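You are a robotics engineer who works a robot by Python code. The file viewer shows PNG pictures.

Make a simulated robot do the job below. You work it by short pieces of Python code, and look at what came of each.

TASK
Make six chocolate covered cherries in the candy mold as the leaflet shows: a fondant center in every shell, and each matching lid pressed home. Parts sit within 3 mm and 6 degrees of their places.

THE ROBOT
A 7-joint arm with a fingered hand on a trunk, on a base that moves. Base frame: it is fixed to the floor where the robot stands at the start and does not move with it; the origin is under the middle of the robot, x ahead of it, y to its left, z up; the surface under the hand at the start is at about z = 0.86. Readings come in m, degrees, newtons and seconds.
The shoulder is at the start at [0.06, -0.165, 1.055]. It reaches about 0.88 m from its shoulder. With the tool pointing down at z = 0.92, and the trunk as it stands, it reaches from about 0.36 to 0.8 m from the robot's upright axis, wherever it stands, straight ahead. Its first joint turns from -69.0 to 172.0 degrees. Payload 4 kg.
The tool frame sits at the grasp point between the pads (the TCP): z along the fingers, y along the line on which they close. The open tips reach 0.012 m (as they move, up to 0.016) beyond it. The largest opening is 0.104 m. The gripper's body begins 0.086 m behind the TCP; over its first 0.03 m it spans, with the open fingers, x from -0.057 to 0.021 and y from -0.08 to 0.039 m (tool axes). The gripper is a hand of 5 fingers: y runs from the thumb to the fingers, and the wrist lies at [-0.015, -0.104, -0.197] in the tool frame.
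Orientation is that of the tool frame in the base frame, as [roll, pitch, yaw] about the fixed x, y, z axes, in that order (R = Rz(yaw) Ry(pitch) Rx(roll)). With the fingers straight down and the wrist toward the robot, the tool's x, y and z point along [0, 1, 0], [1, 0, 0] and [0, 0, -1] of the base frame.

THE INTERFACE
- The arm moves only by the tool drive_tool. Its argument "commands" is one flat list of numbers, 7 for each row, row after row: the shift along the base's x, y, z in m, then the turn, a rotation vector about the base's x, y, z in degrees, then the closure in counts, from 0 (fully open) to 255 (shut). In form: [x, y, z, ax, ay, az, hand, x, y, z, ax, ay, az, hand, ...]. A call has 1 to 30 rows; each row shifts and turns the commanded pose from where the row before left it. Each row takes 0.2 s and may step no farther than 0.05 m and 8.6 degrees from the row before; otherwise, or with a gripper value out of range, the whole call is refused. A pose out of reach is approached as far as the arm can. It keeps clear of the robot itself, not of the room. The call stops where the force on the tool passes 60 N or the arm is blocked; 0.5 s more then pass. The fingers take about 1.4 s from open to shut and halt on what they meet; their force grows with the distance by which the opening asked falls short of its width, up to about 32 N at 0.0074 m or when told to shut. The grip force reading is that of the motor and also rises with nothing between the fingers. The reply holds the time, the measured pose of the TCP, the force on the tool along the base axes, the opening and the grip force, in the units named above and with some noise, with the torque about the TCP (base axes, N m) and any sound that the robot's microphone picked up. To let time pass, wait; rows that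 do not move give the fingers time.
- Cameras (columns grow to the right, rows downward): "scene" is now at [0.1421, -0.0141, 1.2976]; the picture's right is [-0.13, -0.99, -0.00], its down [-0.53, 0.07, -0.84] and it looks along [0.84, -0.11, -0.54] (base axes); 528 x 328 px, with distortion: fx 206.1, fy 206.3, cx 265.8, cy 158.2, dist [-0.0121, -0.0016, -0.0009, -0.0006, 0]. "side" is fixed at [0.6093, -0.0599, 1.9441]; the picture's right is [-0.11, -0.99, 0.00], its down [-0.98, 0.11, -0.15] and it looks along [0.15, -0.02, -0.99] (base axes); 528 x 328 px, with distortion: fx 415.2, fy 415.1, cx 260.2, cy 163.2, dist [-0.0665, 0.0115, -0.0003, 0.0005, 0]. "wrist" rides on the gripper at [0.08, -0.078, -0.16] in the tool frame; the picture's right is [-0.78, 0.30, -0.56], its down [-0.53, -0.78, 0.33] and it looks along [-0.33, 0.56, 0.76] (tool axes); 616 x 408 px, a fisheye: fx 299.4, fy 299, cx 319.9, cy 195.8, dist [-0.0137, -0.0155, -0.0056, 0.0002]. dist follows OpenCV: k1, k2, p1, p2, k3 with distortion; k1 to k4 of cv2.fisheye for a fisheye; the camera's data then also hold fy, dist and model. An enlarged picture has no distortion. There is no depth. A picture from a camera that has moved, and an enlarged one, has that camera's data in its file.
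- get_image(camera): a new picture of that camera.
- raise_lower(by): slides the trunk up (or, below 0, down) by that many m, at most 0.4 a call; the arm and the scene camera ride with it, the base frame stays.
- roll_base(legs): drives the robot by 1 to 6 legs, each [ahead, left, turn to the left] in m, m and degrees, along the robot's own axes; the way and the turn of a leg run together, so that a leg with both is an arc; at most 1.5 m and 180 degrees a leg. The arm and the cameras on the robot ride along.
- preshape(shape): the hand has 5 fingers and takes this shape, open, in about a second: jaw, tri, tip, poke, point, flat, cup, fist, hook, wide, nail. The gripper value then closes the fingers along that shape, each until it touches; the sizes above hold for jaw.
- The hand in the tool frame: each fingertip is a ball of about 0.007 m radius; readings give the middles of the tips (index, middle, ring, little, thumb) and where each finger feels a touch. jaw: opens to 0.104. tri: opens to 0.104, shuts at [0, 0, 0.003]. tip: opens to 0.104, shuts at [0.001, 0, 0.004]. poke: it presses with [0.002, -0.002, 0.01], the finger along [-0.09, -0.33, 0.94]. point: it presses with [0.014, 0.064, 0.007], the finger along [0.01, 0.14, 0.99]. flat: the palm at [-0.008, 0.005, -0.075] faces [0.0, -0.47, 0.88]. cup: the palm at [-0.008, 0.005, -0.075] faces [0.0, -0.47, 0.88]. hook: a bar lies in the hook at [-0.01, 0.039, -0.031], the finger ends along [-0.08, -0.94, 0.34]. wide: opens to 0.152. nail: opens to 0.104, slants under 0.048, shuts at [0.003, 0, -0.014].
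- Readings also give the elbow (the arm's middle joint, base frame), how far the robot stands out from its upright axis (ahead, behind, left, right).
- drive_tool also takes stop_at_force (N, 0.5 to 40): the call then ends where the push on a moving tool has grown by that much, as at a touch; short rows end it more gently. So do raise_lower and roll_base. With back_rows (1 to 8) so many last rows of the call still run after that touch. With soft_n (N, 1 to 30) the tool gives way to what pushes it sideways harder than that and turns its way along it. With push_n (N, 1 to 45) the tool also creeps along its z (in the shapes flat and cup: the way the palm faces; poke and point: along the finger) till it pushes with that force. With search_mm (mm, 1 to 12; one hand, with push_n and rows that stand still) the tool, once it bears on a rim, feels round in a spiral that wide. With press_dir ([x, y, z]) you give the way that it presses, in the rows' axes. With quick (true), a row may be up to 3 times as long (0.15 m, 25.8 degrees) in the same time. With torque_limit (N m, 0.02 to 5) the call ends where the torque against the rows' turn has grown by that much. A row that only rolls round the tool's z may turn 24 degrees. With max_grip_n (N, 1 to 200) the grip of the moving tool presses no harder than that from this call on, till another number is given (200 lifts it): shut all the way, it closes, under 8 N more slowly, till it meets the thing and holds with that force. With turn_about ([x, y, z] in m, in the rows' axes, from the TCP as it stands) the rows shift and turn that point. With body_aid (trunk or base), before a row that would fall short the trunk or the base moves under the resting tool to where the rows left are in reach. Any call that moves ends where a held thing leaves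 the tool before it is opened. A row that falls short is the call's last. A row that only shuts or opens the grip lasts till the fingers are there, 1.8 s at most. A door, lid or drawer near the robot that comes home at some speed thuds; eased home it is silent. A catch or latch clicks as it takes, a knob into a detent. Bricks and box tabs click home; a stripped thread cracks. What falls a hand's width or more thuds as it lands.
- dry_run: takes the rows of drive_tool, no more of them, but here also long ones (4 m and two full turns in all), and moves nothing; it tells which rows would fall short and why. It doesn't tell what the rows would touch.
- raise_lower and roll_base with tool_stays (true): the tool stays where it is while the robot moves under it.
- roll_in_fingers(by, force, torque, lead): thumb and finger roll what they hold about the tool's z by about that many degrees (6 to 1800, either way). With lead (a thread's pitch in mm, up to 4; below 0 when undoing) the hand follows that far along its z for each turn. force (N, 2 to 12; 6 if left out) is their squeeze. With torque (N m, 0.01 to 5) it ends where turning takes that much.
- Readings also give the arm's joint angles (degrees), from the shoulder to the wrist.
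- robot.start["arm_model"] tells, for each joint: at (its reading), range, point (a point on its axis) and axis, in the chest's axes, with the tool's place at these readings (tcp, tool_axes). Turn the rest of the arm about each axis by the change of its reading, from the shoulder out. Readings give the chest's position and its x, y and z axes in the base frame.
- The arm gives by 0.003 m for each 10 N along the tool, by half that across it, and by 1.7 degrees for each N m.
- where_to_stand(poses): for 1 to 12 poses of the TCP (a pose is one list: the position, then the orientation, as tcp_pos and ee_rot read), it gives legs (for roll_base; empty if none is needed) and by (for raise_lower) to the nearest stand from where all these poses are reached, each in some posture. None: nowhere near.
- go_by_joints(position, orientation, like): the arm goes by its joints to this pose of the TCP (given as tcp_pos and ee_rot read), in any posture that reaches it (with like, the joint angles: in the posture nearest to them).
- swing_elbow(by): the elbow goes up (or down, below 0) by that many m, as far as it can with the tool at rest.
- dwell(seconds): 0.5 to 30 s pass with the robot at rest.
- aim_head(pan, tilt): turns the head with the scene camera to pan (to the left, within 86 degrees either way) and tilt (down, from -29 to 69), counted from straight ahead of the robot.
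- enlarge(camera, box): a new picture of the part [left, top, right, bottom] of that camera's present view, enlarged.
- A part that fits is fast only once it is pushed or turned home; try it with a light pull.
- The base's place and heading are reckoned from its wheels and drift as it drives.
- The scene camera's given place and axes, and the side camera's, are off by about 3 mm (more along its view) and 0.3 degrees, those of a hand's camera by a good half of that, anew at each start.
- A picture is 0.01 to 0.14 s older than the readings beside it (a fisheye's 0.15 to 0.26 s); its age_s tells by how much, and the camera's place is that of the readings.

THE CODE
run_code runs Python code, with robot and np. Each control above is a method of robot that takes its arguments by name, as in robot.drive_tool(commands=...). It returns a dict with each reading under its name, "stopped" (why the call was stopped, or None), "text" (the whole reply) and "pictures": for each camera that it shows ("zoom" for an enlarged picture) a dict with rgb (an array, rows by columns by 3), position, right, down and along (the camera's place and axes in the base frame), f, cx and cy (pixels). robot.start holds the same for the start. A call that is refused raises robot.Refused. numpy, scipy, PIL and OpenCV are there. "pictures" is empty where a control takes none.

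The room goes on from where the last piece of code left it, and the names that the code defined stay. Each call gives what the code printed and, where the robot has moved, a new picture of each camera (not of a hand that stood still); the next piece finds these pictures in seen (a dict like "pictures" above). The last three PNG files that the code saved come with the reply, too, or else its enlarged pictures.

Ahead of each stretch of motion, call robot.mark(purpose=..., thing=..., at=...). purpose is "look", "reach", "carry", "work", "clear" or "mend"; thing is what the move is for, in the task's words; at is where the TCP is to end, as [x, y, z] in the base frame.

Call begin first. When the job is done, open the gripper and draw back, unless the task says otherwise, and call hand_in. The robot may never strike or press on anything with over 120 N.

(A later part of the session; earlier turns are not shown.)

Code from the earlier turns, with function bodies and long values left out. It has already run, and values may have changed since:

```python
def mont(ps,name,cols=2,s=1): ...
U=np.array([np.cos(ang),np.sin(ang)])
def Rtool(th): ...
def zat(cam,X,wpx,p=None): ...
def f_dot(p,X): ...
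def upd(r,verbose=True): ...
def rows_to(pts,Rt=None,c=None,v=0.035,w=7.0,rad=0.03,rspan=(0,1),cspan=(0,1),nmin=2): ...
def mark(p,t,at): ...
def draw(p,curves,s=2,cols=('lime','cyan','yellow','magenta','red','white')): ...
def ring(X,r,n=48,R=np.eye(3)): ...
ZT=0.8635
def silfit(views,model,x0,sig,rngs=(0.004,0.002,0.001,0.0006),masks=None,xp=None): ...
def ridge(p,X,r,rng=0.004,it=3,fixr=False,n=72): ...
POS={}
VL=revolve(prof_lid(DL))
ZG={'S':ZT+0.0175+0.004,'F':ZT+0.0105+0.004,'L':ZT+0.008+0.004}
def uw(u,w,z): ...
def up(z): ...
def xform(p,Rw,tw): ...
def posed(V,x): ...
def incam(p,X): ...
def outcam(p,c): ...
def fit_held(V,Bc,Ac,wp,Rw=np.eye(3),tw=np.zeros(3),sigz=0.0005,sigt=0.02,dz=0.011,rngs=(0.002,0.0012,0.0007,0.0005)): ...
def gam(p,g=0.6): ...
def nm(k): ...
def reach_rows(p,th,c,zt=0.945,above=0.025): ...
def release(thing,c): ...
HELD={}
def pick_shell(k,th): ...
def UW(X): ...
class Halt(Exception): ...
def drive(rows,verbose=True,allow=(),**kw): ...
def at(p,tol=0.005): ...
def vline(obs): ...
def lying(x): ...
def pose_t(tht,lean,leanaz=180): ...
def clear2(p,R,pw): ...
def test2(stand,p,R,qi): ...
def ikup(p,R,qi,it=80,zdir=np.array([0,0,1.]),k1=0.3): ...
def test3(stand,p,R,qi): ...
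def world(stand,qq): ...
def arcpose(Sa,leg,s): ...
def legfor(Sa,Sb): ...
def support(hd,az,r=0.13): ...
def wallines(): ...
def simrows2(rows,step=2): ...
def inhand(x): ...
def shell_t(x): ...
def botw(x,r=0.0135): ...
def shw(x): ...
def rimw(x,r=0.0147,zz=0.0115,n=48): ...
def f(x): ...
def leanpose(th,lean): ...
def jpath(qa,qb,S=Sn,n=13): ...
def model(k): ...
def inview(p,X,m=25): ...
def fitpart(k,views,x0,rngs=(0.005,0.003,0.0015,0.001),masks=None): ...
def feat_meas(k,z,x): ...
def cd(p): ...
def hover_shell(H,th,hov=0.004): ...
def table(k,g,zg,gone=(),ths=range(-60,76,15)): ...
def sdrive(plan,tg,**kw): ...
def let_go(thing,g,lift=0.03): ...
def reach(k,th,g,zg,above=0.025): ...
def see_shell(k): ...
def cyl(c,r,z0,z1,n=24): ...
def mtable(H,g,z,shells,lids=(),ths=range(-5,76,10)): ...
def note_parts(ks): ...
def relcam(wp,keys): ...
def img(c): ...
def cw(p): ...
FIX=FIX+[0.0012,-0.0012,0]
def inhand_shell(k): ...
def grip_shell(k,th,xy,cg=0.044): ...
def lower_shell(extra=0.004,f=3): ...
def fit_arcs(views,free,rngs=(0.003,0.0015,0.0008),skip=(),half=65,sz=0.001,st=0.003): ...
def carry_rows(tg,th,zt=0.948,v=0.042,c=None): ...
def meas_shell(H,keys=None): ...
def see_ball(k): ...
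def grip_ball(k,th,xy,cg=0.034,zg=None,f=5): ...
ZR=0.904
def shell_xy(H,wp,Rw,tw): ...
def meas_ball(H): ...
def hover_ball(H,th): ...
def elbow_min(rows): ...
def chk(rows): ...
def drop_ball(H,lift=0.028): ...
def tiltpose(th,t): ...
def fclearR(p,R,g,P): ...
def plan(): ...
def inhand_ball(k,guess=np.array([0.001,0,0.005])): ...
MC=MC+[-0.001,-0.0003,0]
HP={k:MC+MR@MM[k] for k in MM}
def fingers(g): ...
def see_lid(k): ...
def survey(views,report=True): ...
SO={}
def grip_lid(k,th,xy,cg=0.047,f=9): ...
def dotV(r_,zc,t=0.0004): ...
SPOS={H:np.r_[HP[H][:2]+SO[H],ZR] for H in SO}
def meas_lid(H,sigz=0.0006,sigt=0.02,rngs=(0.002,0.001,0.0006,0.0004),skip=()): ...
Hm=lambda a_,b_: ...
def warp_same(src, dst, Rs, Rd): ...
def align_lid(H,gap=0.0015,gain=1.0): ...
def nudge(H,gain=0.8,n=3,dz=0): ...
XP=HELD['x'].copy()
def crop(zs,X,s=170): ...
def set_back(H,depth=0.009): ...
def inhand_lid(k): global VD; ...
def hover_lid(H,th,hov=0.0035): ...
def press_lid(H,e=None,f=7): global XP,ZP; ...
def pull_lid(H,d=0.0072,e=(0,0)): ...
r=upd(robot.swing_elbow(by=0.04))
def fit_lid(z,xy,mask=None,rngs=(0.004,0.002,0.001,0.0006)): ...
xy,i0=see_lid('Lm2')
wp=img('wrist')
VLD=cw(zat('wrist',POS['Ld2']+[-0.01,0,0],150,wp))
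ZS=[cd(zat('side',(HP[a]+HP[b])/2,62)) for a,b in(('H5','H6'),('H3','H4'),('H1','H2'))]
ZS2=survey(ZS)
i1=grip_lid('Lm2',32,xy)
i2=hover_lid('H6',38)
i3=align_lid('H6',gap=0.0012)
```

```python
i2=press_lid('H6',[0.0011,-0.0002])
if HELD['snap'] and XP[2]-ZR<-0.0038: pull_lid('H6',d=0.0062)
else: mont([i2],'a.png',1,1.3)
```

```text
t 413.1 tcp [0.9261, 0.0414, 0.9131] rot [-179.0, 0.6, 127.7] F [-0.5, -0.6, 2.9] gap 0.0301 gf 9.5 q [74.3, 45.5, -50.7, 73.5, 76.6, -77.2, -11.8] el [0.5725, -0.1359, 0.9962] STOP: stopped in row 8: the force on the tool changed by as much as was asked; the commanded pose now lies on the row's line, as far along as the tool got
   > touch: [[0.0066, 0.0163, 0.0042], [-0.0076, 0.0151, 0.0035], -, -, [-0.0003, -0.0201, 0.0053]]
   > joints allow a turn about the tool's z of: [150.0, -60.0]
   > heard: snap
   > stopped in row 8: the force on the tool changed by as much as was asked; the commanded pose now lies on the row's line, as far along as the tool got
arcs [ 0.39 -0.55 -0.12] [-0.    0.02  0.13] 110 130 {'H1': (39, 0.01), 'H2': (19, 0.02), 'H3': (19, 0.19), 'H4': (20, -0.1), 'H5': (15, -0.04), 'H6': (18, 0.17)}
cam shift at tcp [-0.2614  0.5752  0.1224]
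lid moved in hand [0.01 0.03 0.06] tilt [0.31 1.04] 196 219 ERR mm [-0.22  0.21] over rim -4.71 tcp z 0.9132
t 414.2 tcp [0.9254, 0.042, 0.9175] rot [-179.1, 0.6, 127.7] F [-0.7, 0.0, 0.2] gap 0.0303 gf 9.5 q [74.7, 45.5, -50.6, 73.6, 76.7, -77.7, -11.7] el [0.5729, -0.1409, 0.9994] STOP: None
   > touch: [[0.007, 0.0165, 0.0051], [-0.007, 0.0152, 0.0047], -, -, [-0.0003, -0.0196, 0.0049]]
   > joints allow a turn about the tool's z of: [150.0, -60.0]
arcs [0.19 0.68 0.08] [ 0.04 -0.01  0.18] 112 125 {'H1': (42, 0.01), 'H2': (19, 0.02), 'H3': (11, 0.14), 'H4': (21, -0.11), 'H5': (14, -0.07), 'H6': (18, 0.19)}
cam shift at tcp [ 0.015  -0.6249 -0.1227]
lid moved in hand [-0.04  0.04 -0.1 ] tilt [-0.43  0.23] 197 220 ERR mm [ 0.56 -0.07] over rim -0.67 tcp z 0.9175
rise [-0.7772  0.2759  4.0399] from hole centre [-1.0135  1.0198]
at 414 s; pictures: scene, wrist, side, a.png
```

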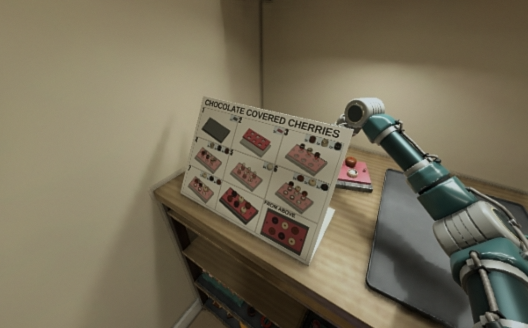

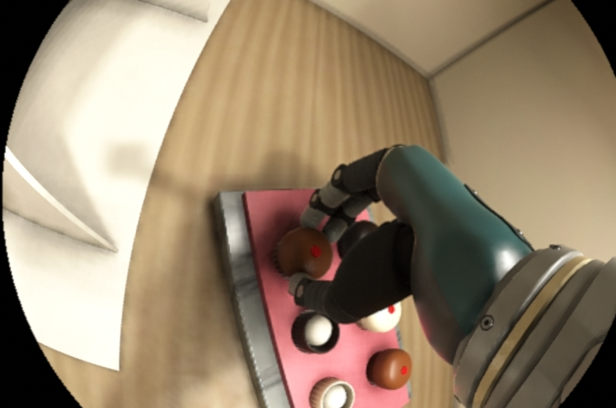

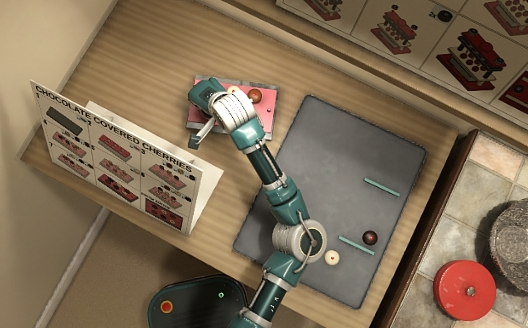

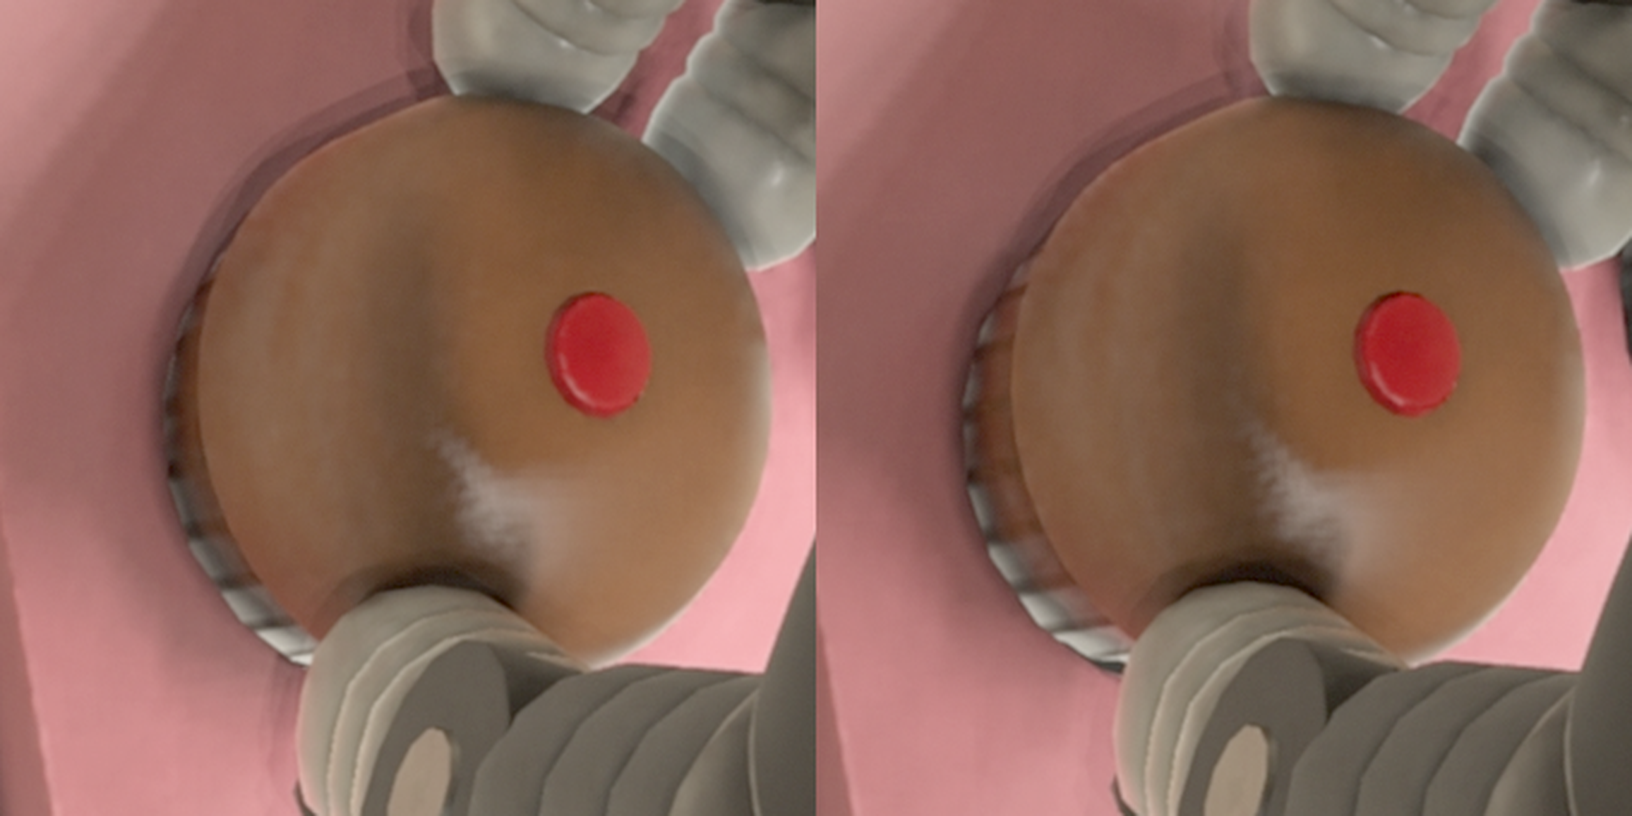

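```python
def set_back(H,depth=0.009,e=(0,0)):
    r=drive([[e[0],e[1],-depth/5,0,0,0,255]]+[[0,0,-depth/5,0,0,0,255]]*4,stop_at_force=3)
    im=meas_lid(H,sigz=0.0003,sigt=0.02);print('from hole centre',(HELD['x'][:2]-HP[H][:2])*1e3);return im
i2=set_back('H6',0.0085,(0.0008,-0.0005))
assert abs(HELD['x'][2]-XP[2])<0.0012
let_go('milk lid',0.045,0.032)
wp=img('wrist');i0=gam(zat('wrist',HP['H6']+[0,0,0.015],130,wp),0.6)['rgb']
mont([i0,draw(gam(VLD,0.8),[FIX,ring(np.r_[POS['Ld2'][:2],ZT],0.0189)],1)],'a.png',2,1.4)
table('Ld2',0.045,0.8766,ths=range(5,61,5))
```

```text
t 415.8 tcp [0.9266, 0.0408, 0.9135] rot [-179.0, 0.6, 127.7] F [0.3, -0.7, 0.6] gap 0.029 gf 8.9 q [74.3, 45.4, -50.5, 73.2, 76.6, -77.4, -12.0] el [0.5749, -0.1416, 0.9962] STOP: stopped in row 5: the force on the tool changed by as much as was asked; the commanded pose now lies on the row's line, as far along as the tool got
   > touch: [[0.0054, 0.0155, 0.0047], [-0.0071, 0.0146, 0.0048], -, -, [0.0009, -0.0187, 0.0052]]
   > joints allow a turn about the tool's z of: [150.0, -60.0]
   > stopped in row 5: the force on the tool changed by as much as was asked; the commanded pose now lies on the row's line, as far along as the tool got
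arcs [ 0.66  0.48 -0.4 ] [0.02 0.03 0.06] 110 125 {'H1': (42, 0.0), 'H2': (19, 0.04), 'H3': (13, 0.22), 'H4': (20, -0.05), 'H5': (13, -0.0), 'H6': (18, 0.0)}
cam shift at tcp [-0.6082 -0.4611  0.3754]
lid moved in hand [-0.28  0.45 -0.04] tilt [0.08 0.83] 190 219 ERR mm [-0.44  0.41] over rim -3.93 tcp z 0.9139
from hole centre [-0.0108  0.5428]
t 417.9 tcp [0.9271, 0.041, 0.9462] rot [-179.1, 0.6, 127.7] F [-0.1, -0.1, -0.7] gap 0.0446 gf 0.0 q [77.7, 44.5, -49.9, 72.0, 76.9, -80.7, -11.8] el [0.5801, -0.1343, 1.0124] STOP: None
   > joints allow a turn about the tool's z of: [150.0, -50.0]
Ld2 5:-9/300 10:-6/300 15:-3/300 20:-0/300 25:3/300 30:3/300 35:3/300 40:2/300 45:1/300 50:1/300 55:1/292 60:1/283
at 418 s; pictures: scene, wrist, side, a.png
```

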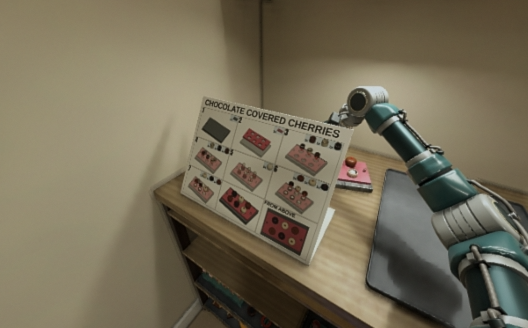

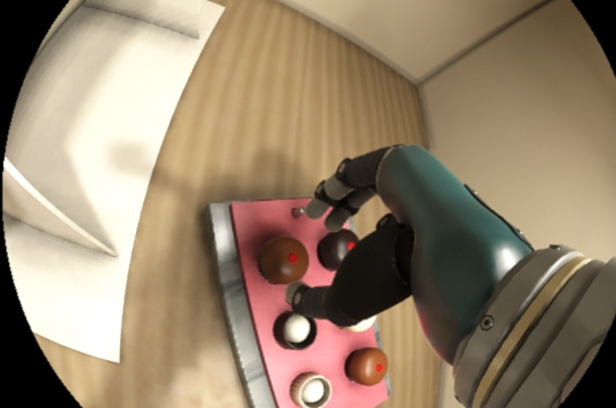

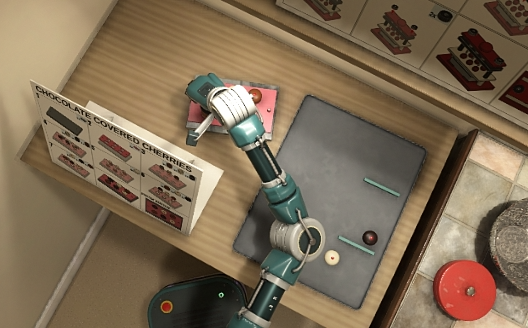

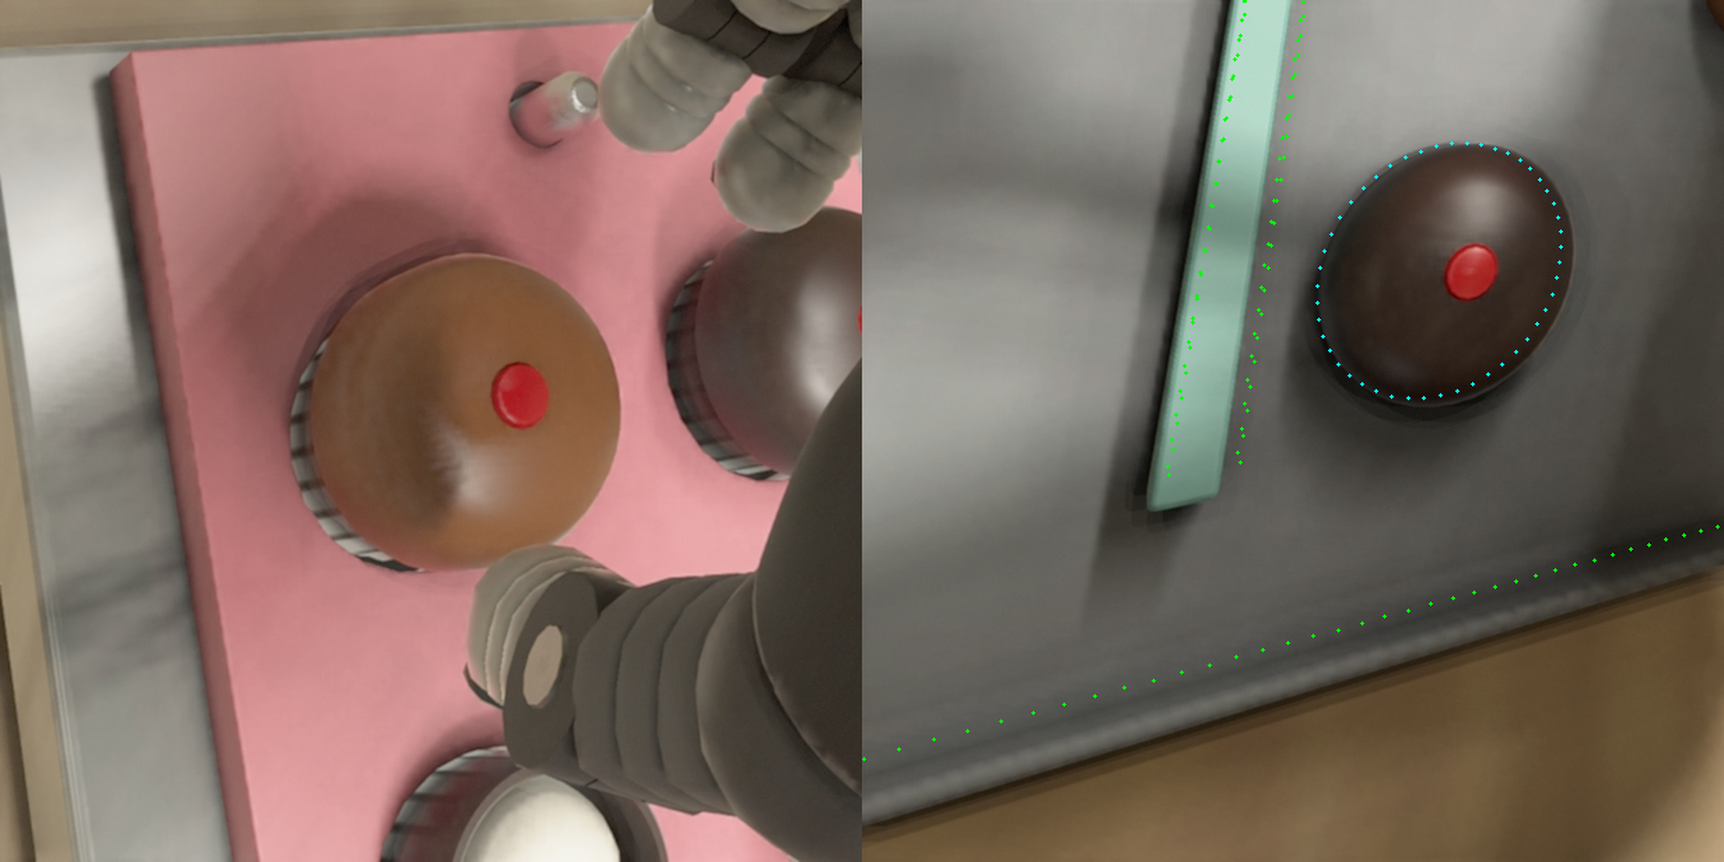

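```python
WP=[0.80,0.34]
def reach_rows(p,th,c,zt=0.948,above=0.025):
    pts=[up(zt)]
    if p[:2]@U<0.76: pts.append(uw(*WP,zt+0.002))
    pts+=[[*p[:2],zt],p+[0,0,above]]
    return rows_to(pts,Rtool(th),c,v=0.045,rad=0.05,rspan=(0.2,0.88),cspan=(0.3,0.8))
WP=[0.815,0.36]
reach('Ld2',33,0.045,ZG['L'],above=0.024)
xy,i1=see_lid('Ld2')
mont([i1,gam(zat('side',MC,100),0.9)['rgb']],'a.png',2,1.3)
```

```text
rows 16 {'up': 0.179, 'fore': 0.066, 'wr': 0.081, 'hand': 0.091, 'cam': 0.024, '-err': -0.0} [ 64. 122. -74.  90. 138. -66. -68.] elbow min 1.012
t 422.1 tcp [0.5544, -0.3323, 0.9006] rot [180.0, 0.4, 123.0] F [0.3, 0.8, 0.1] gap 0.0446 gf 0.0 q [66.4, 121.8, -74.0, 90.0, 135.3, -67.4, -66.2] el [0.1935, -0.2451, 1.122] STOP: None
   > joints allow a turn about the tool's z of: [70.0, -70.0]
dot True [0.06 0.56] sil-dot [-0.49 -0.24] 61 106
at 422 s; pictures: scene, wrist, side, a.png
```

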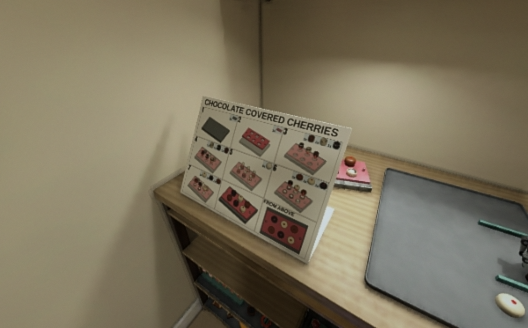

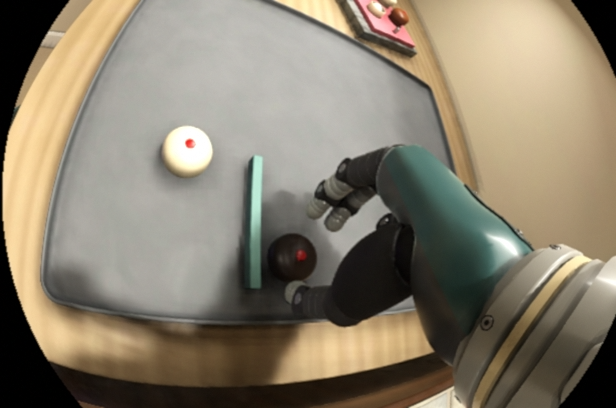

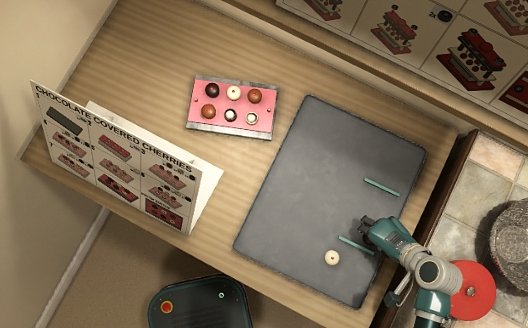

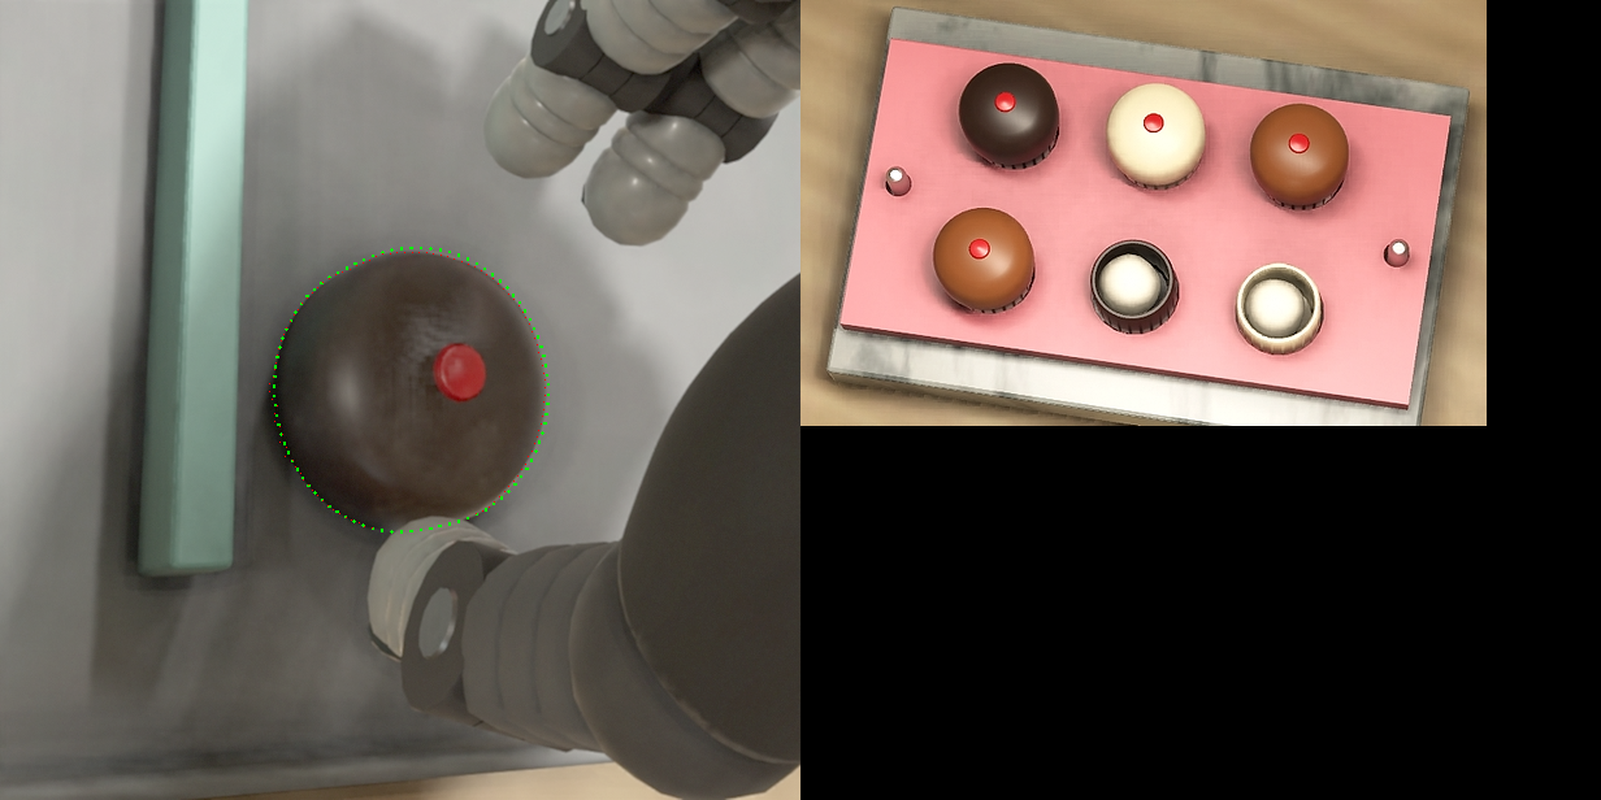

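```python
i1=grip_lid('Ld2',33,xy,cg=0.045);POS.pop('Ld2')
i2=hover_lid('H4',31)
mont([i1,i2],'a.png',2,1.3)
```

```text
t 423.2 tcp [0.5553, -0.332, 0.8755] rot [179.5, -0.1, 123.0] F [-0.1, 0.7, 1.6] gap 0.0446 gf 0.1 q [67.7, 120.9, -78.4, 89.9, 135.9, -64.9, -68.3] el [0.1971, -0.2436, 1.1131] STOP: None
   > touch: [-, -, -, -, [0.004, -0.034, 0.0121]]
   > joints allow a turn about the tool's z of: [70.0, -80.0]
t 424.7 tcp [0.555, -0.3322, 0.8755] rot [179.7, -0.1, 123.2] F [-0.2, -0.5, 1.5] gap 0.0297 gf 9.2 q [67.7, 120.9, -78.4, 89.9, 135.8, -64.9, -68.3] el [0.1971, -0.2436, 1.1131] STOP: None
   > mean force: [-0.19, -0.23, 1.13]
   > touch: [[0.006, 0.0164, 0.004], [-0.0065, 0.0162, 0.0048], -, -, [0.001, -0.0194, 0.0039]]
   > joints allow a turn about the tool's z of: [70.0, -80.0]
dot True [ 0.61 -0.95] sil-dot [-0.41 -0.04] 61 100
joint-dot [-0.32  0.08] [ 3.75 17.71  0.63] 185 220
in hand [ 0.0878 -0.3034 12.7344]
rows 19 {'up': 0.203, 'fore': 0.094, 'wr': 0.092, 'hand': 0.102, 'cam': 0.034, '-err': -0.0} [ 68.  49. -40.  76.  72. -81. -10.] elbow min 0.978
t 429.5 tcp [0.9106, -0.0141, 0.919] rot [179.8, -0.1, 121.1] F [-0.2, 0.4, -0.3] gap 0.0296 gf 8.9 q [69.3, 51.5, -43.7, 77.5, 75.0, -78.6, -8.8] el [0.5463, -0.1674, 0.9905] STOP: None
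   > touch: [[0.0064, 0.0162, 0.0044], [-0.0063, 0.0166, 0.0039], -, -, [-0.0004, -0.0189, 0.0028]]
   > joints allow a turn about the tool's z of: [160.0, -60.0]
arcs [-1.62 -0.45 -0.81] [-0.02  0.06  0.13] 69 94 {'H1': (9, 0.0), 'H2': (12, -0.08), 'H3': (12, 0.05), 'H4': (18, 0.01), 'H5': (27, 0.05), 'H6': (16, -0.05)}
cam shift at tcp [1.6072 0.4959 0.7925]
lid moved in hand [-0.11 -0.68  0.03] tilt [-1.61 -0.02] 184 218 ERR mm [-1.22  0.06] over rim 3.1 tcp z 0.9201
at 430 s; pictures: scene, wrist, side, a.png
```

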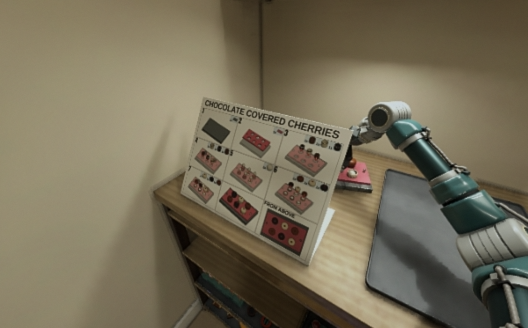

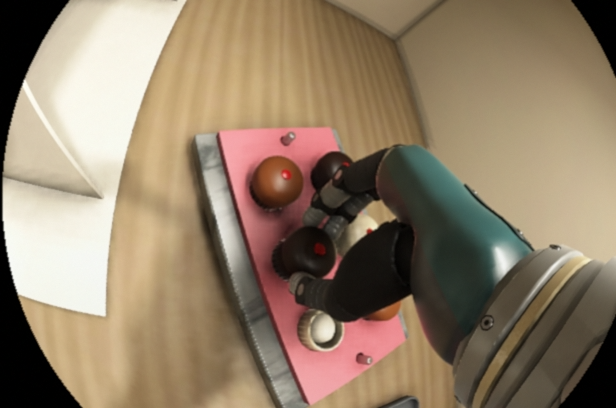

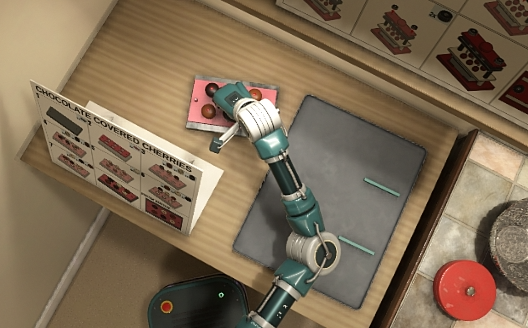

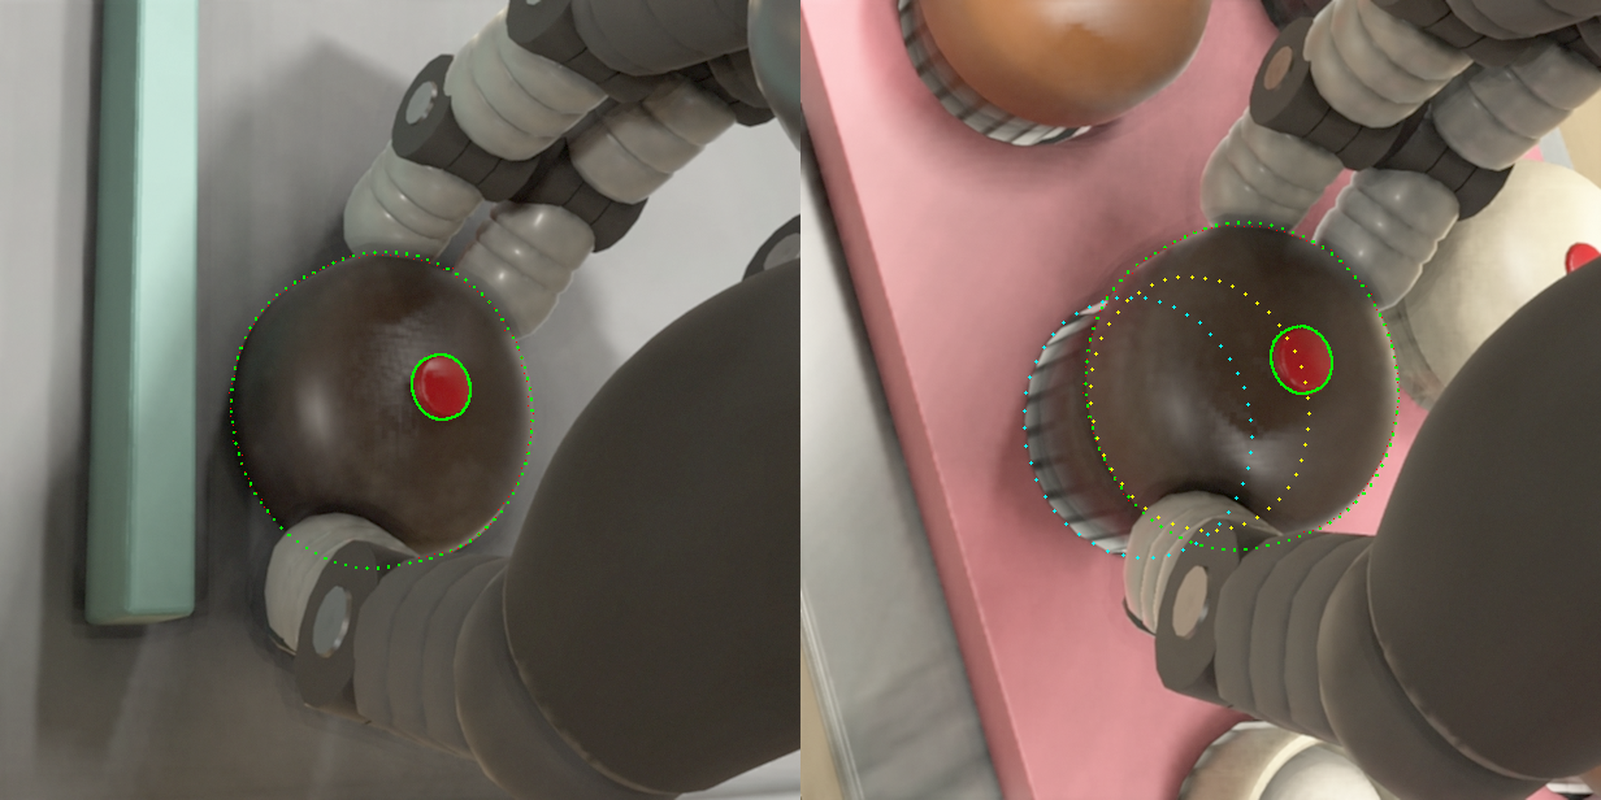

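```python
HELD['err']=HELD['err']*[0.5,0.6]
i3=align_lid('H4',gap=0.0012);mont([i3],'a.png',1,1.2)
```

```text
t 430.3 tcp [0.9085, -0.0147, 0.9178] rot [179.3, -1.5, 121.1] F [-0.1, 1.1, 0.6] gap 0.0296 gf 8.9 q [68.6, 51.8, -43.0, 77.3, 76.1, -78.0, -9.1] el [0.5461, -0.1708, 0.9878] STOP: None
   > touch: [[0.0054, 0.0169, 0.0042], [-0.0072, 0.0165, 0.0034], -, -, [-0.0005, -0.0184, 0.0031]]
   > joints allow a turn about the tool's z of: [160.0, -60.0]
arcs [ 1.01  0.43 -0.64] [-0.04  0.02 -0.03] 79 121 {'H1': (35, -0.09), 'H2': (14, 0.0), 'H3': (13, 0.14), 'H4': (18, 0.04), 'H5': (22, 0.1), 'H6': (19, -0.08)}
cam shift at tcp [-1.0213 -0.469   0.6313]
lid moved in hand [ 0.01 -0.   -0.04] tilt [-0.35  0.01] 185 220 ERR mm [1.01 1.1 ] over rim 2.01 tcp z 0.9184
at 430 s; pictures: scene, wrist, side, a.png
```

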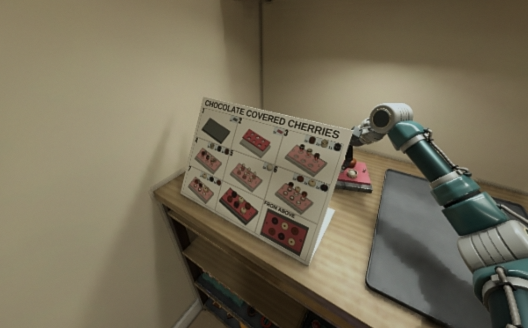

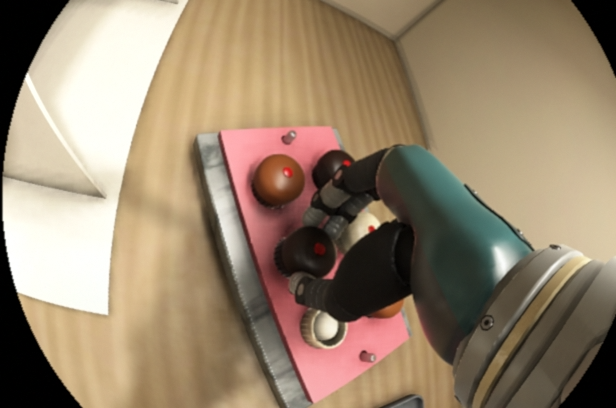

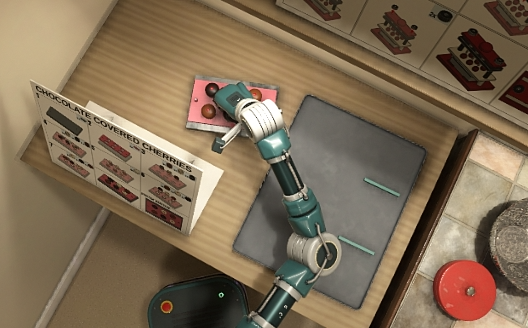

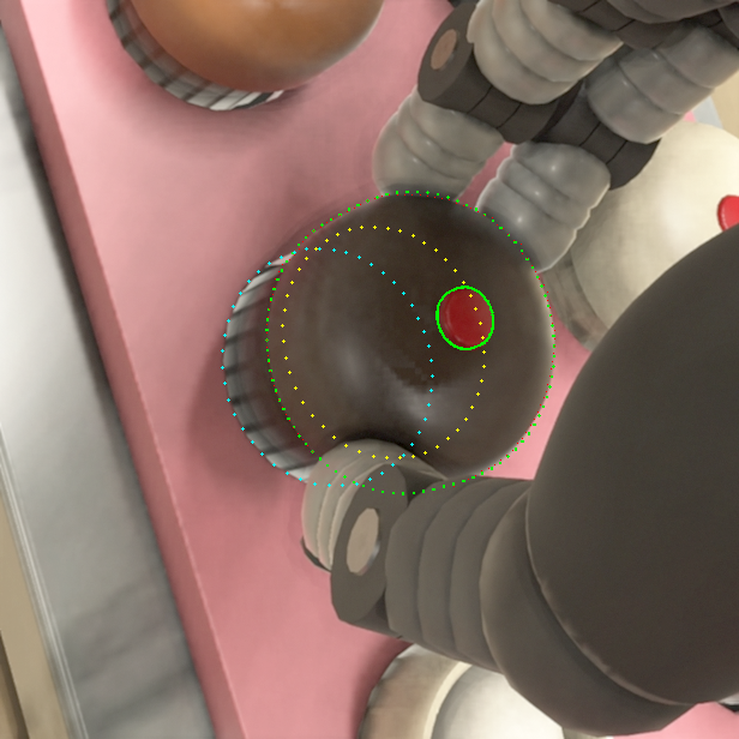

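```python
i2=press_lid('H4',[0.0006,0.0006])
if HELD['snap'] and XP[2]-ZR<-0.0036: pull_lid('H4',d=0.0066)
else: mont([i2],'a.png',1,1.3)
```

```text
t 432.8 tcp [0.9104, -0.0131, 0.9119] rot [179.3, -1.3, 121.1] F [0.7, -0.7, 3.3] gap 0.0301 gf 8.8 q [67.8, 51.7, -42.9, 77.2, 75.9, -77.1, -9.2] el [0.542, -0.1706, 0.984] STOP: stopped in row 9: the force on the tool changed by as much as was asked; the commanded pose now lies on the row's line, as far along as the tool got
   > touch: [[0.0061, 0.0172, 0.004], [-0.0074, 0.0171, 0.0045], -, -, [0.0002, -0.0188, 0.0029]]
   > joints allow a turn about the tool's z of: [160.0, -60.0]
   > heard: snap
   > stopped in row 9: the force on the tool changed by as much as was asked; the commanded pose now lies on the row's line, as far along as the tool got
arcs [0.1  0.96 0.06] [0.   0.01 0.01] 72 93 {'H1': (10, -0.01), 'H2': (16, -0.02), 'H3': (15, -0.04), 'H4': (15, 0.03), 'H5': (21, 0.03), 'H6': (16, -0.02)}
cam shift at tcp [-0.0987 -0.9531 -0.062 ]
lid moved in hand [ 0.18 -0.24  0.1 ] tilt [-0.26  0.33] 192 220 ERR mm [-0.37  0.02] over rim -5.03 tcp z 0.9115
t 433.7 tcp [0.9101, -0.0136, 0.9164] rot [179.2, -1.3, 121.2] F [-0.5, -0.3, -0.1] gap 0.0303 gf 8.9 q [68.4, 51.7, -42.8, 77.4, 75.9, -77.9, -8.9] el [0.5474, -0.1683, 0.9871] STOP: None
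   > touch: [[0.0067, 0.0166, 0.0043], [-0.0067, 0.0175, 0.0037], -, -, [0.0008, -0.019, 0.0033]]
   > joints allow a turn about the tool's z of: [160.0, -60.0]
arcs [-0.51  0.13  0.62] [ 0.01  0.   -0.01] 73 97 {'H1': (9, 0.27), 'H2': (16, -0.05), 'H3': (16, -0.03), 'H4': (16, 0.03), 'H5': (24, -0.02), 'H6': (16, 0.01)}
cam shift at tcp [ 0.5076 -0.133  -0.6278]
lid moved in hand [ 0.02 -0.08 -0.05] tilt [-0.45  0.31] 191 220 ERR mm [ 0.23 -0.24] over rim -0.77 tcp z 0.9164
rise [-0.5998  0.2622  4.2572] from hole centre [0.595  0.2783]
at 434 s; pictures: scene, wrist, side, a.png
```

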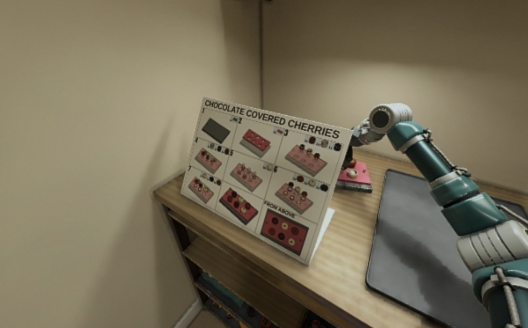

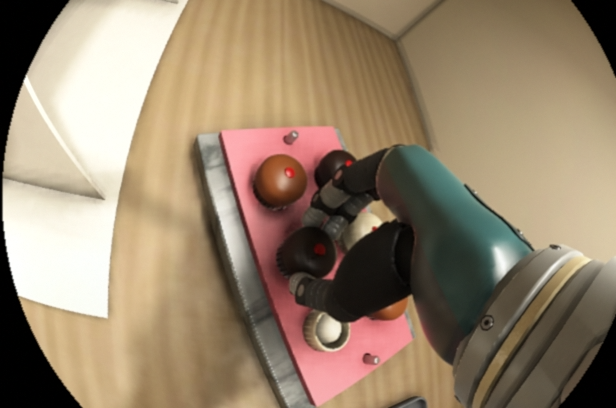

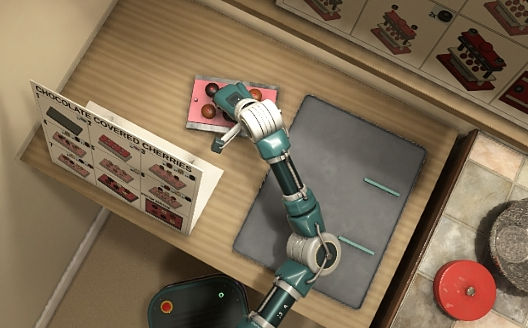

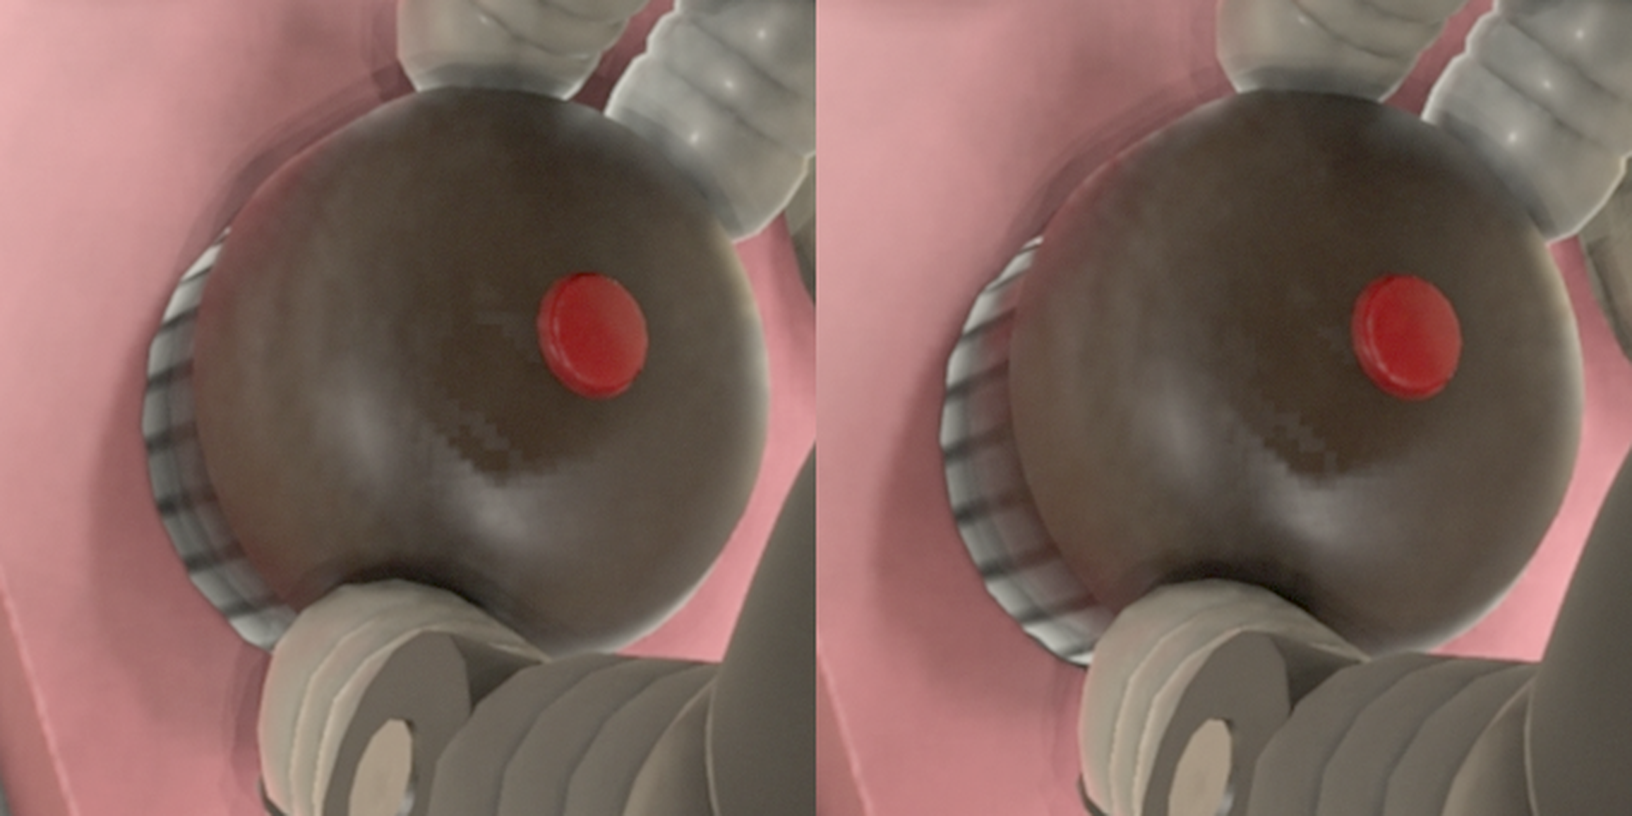

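```python
import inspect
set_back('H4',0.0085)
print(HELD['x'], XP)
```

```text
t 435.4 tcp [0.9108, -0.0135, 0.9122] rot [179.2, -1.3, 121.2] F [0.8, -0.6, 1.3] gap 0.0297 gf 9.1 q [67.7, 51.7, -42.8, 77.4, 75.8, -77.4, -9.1] el [0.5418, -0.1672, 0.9844] STOP: stopped in row 5: the force on the tool changed by as much as was asked; the commanded pose now lies on the row's line, as far along as the tool got
   > touch: [[0.0056, 0.0161, 0.004], [-0.0064, 0.0157, 0.0036], -, -, [-0.0005, -0.0189, 0.0033]]
   > joints allow a turn about the tool's z of: [160.0, -60.0]
   > stopped in row 5: the force on the tool changed by as much as was asked; the commanded pose now lies on the row's line, as far along as the tool got
arcs [ 1.17 -0.6   0.25] [-0.04  0.    0.1 ] 68 94 {'H1': (19, -0.18), 'H2': (15, 0.03), 'H3': (13, -0.06), 'H4': (15, 0.07), 'H5': (15, 0.02), 'H6': (17, -0.0)}
cam shift at tcp [-1.1528  0.6292 -0.2437]
lid moved in hand [-0.39 -0.45  0.06] tilt [ 0.05 -0.03] 193 219 ERR mm [0.78 0.1 ] over rim -4.65 tcp z 0.9122
from hole centre [ 0.0408 -0.0612]
[ 0.909  -0.0138  0.8994  0.0009 -0.0006] [ 0.9102 -0.0138  0.899  -0.0045  0.0057]
at 435 s; pictures: scene, wrist, side, 1303_zoom.png, 1304_zoom.png, 1305_zoom.png
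```

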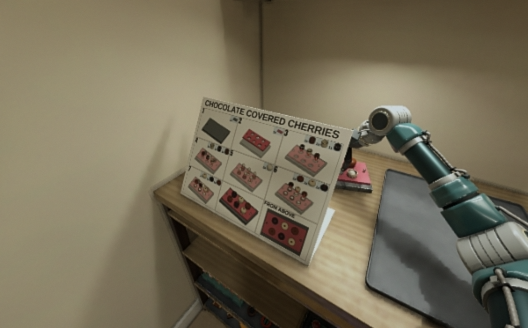

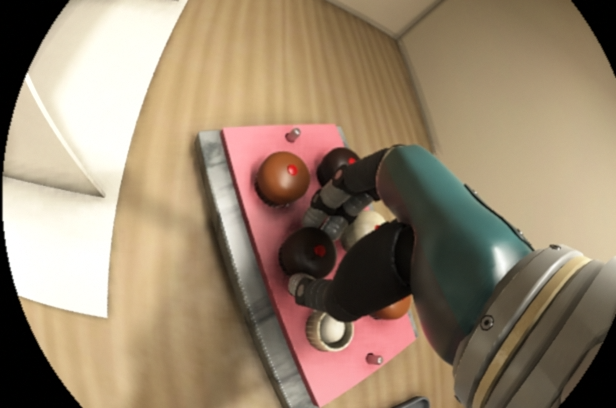

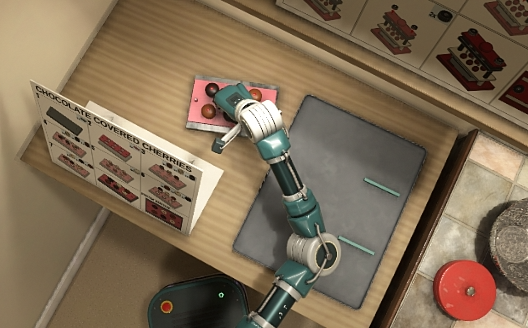

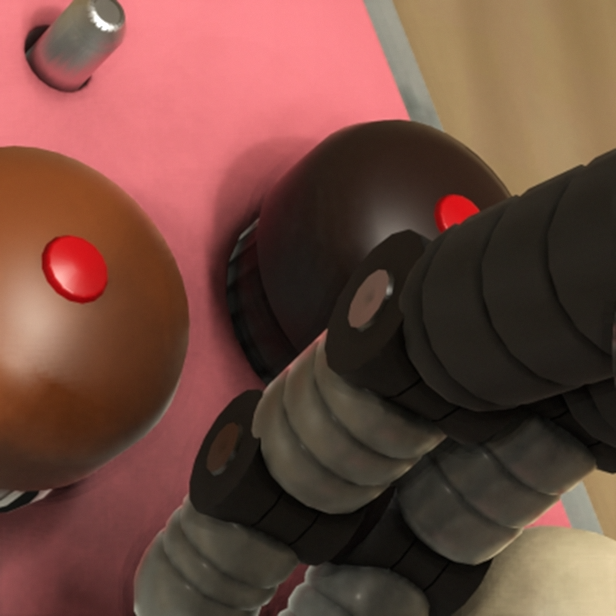

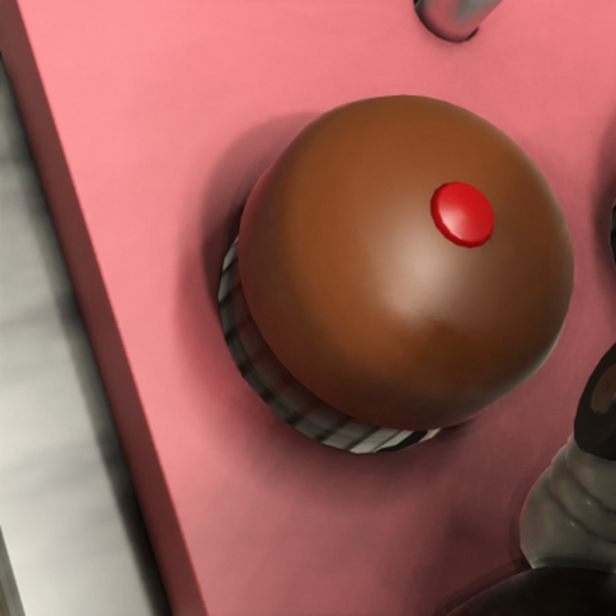

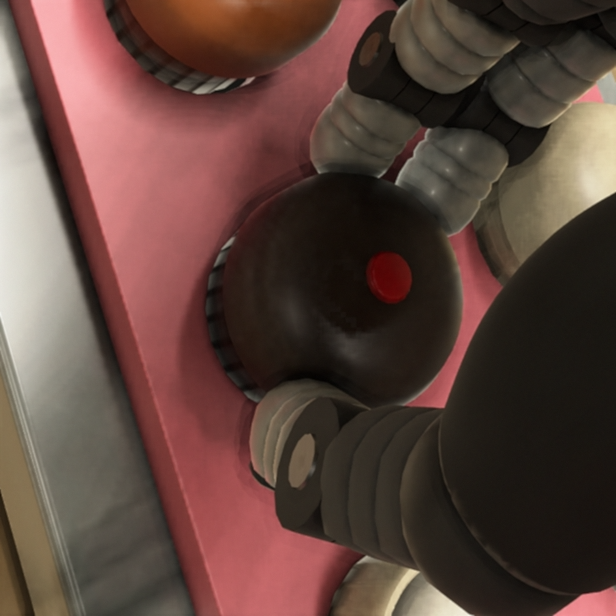

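```python
assert abs(HELD['x'][2]-XP[2])<0.0012
let_go('dark lid',0.044,0.032)
print(POS)
reach('Lw1',31,0.047,ZG['L'],above=0.024)
xy,i1=see_lid('Lw1')
print(xy,POS['Lw1'])
mont([i1],'a.png',1,1)
```

```text
t 437.6 tcp [0.9096, -0.0139, 0.9428] rot [179.2, -1.4, 121.2] F [0.1, 0.5, 0.7] gap 0.0432 gf 0.0 q [71.5, 50.9, -42.3, 76.2, 76.0, -81.1, -8.9] el [0.5498, -0.1667, 0.9953] STOP: None
   > joints allow a turn about the tool's z of: [150.0, -60.0]
{'Lw1': array([ 0.5176, -0.228 ,  0.8808])}
rows 15 {'up': 0.211, 'fore': 0.106, 'wr': 0.104, 'hand': 0.113, 'cam': 0.039, '-err': -0.0} [ 65. 135. -75. 116. 135. -55. -56.] elbow min 0.999
t 441.6 tcp [0.518, -0.2278, 0.8995] rot [180.0, 0.1, 120.8] F [0.1, -0.3, 1.2] gap 0.0457 gf 0.0 q [67.9, 134.4, -75.9, 116.4, 131.7, -56.0, -53.3] el [0.1264, -0.2111, 1.1453] STOP: None
   > joints allow a turn about the tool's z of: [40.0, -150.0]
dot True [-0.68  0.07] sil-dot [-0.26 -0.05] 93 105
[ 0.517  -0.2279] [ 0.5176 -0.228   0.8808]
at 442 s; pictures: scene, wrist, side, a.png
```

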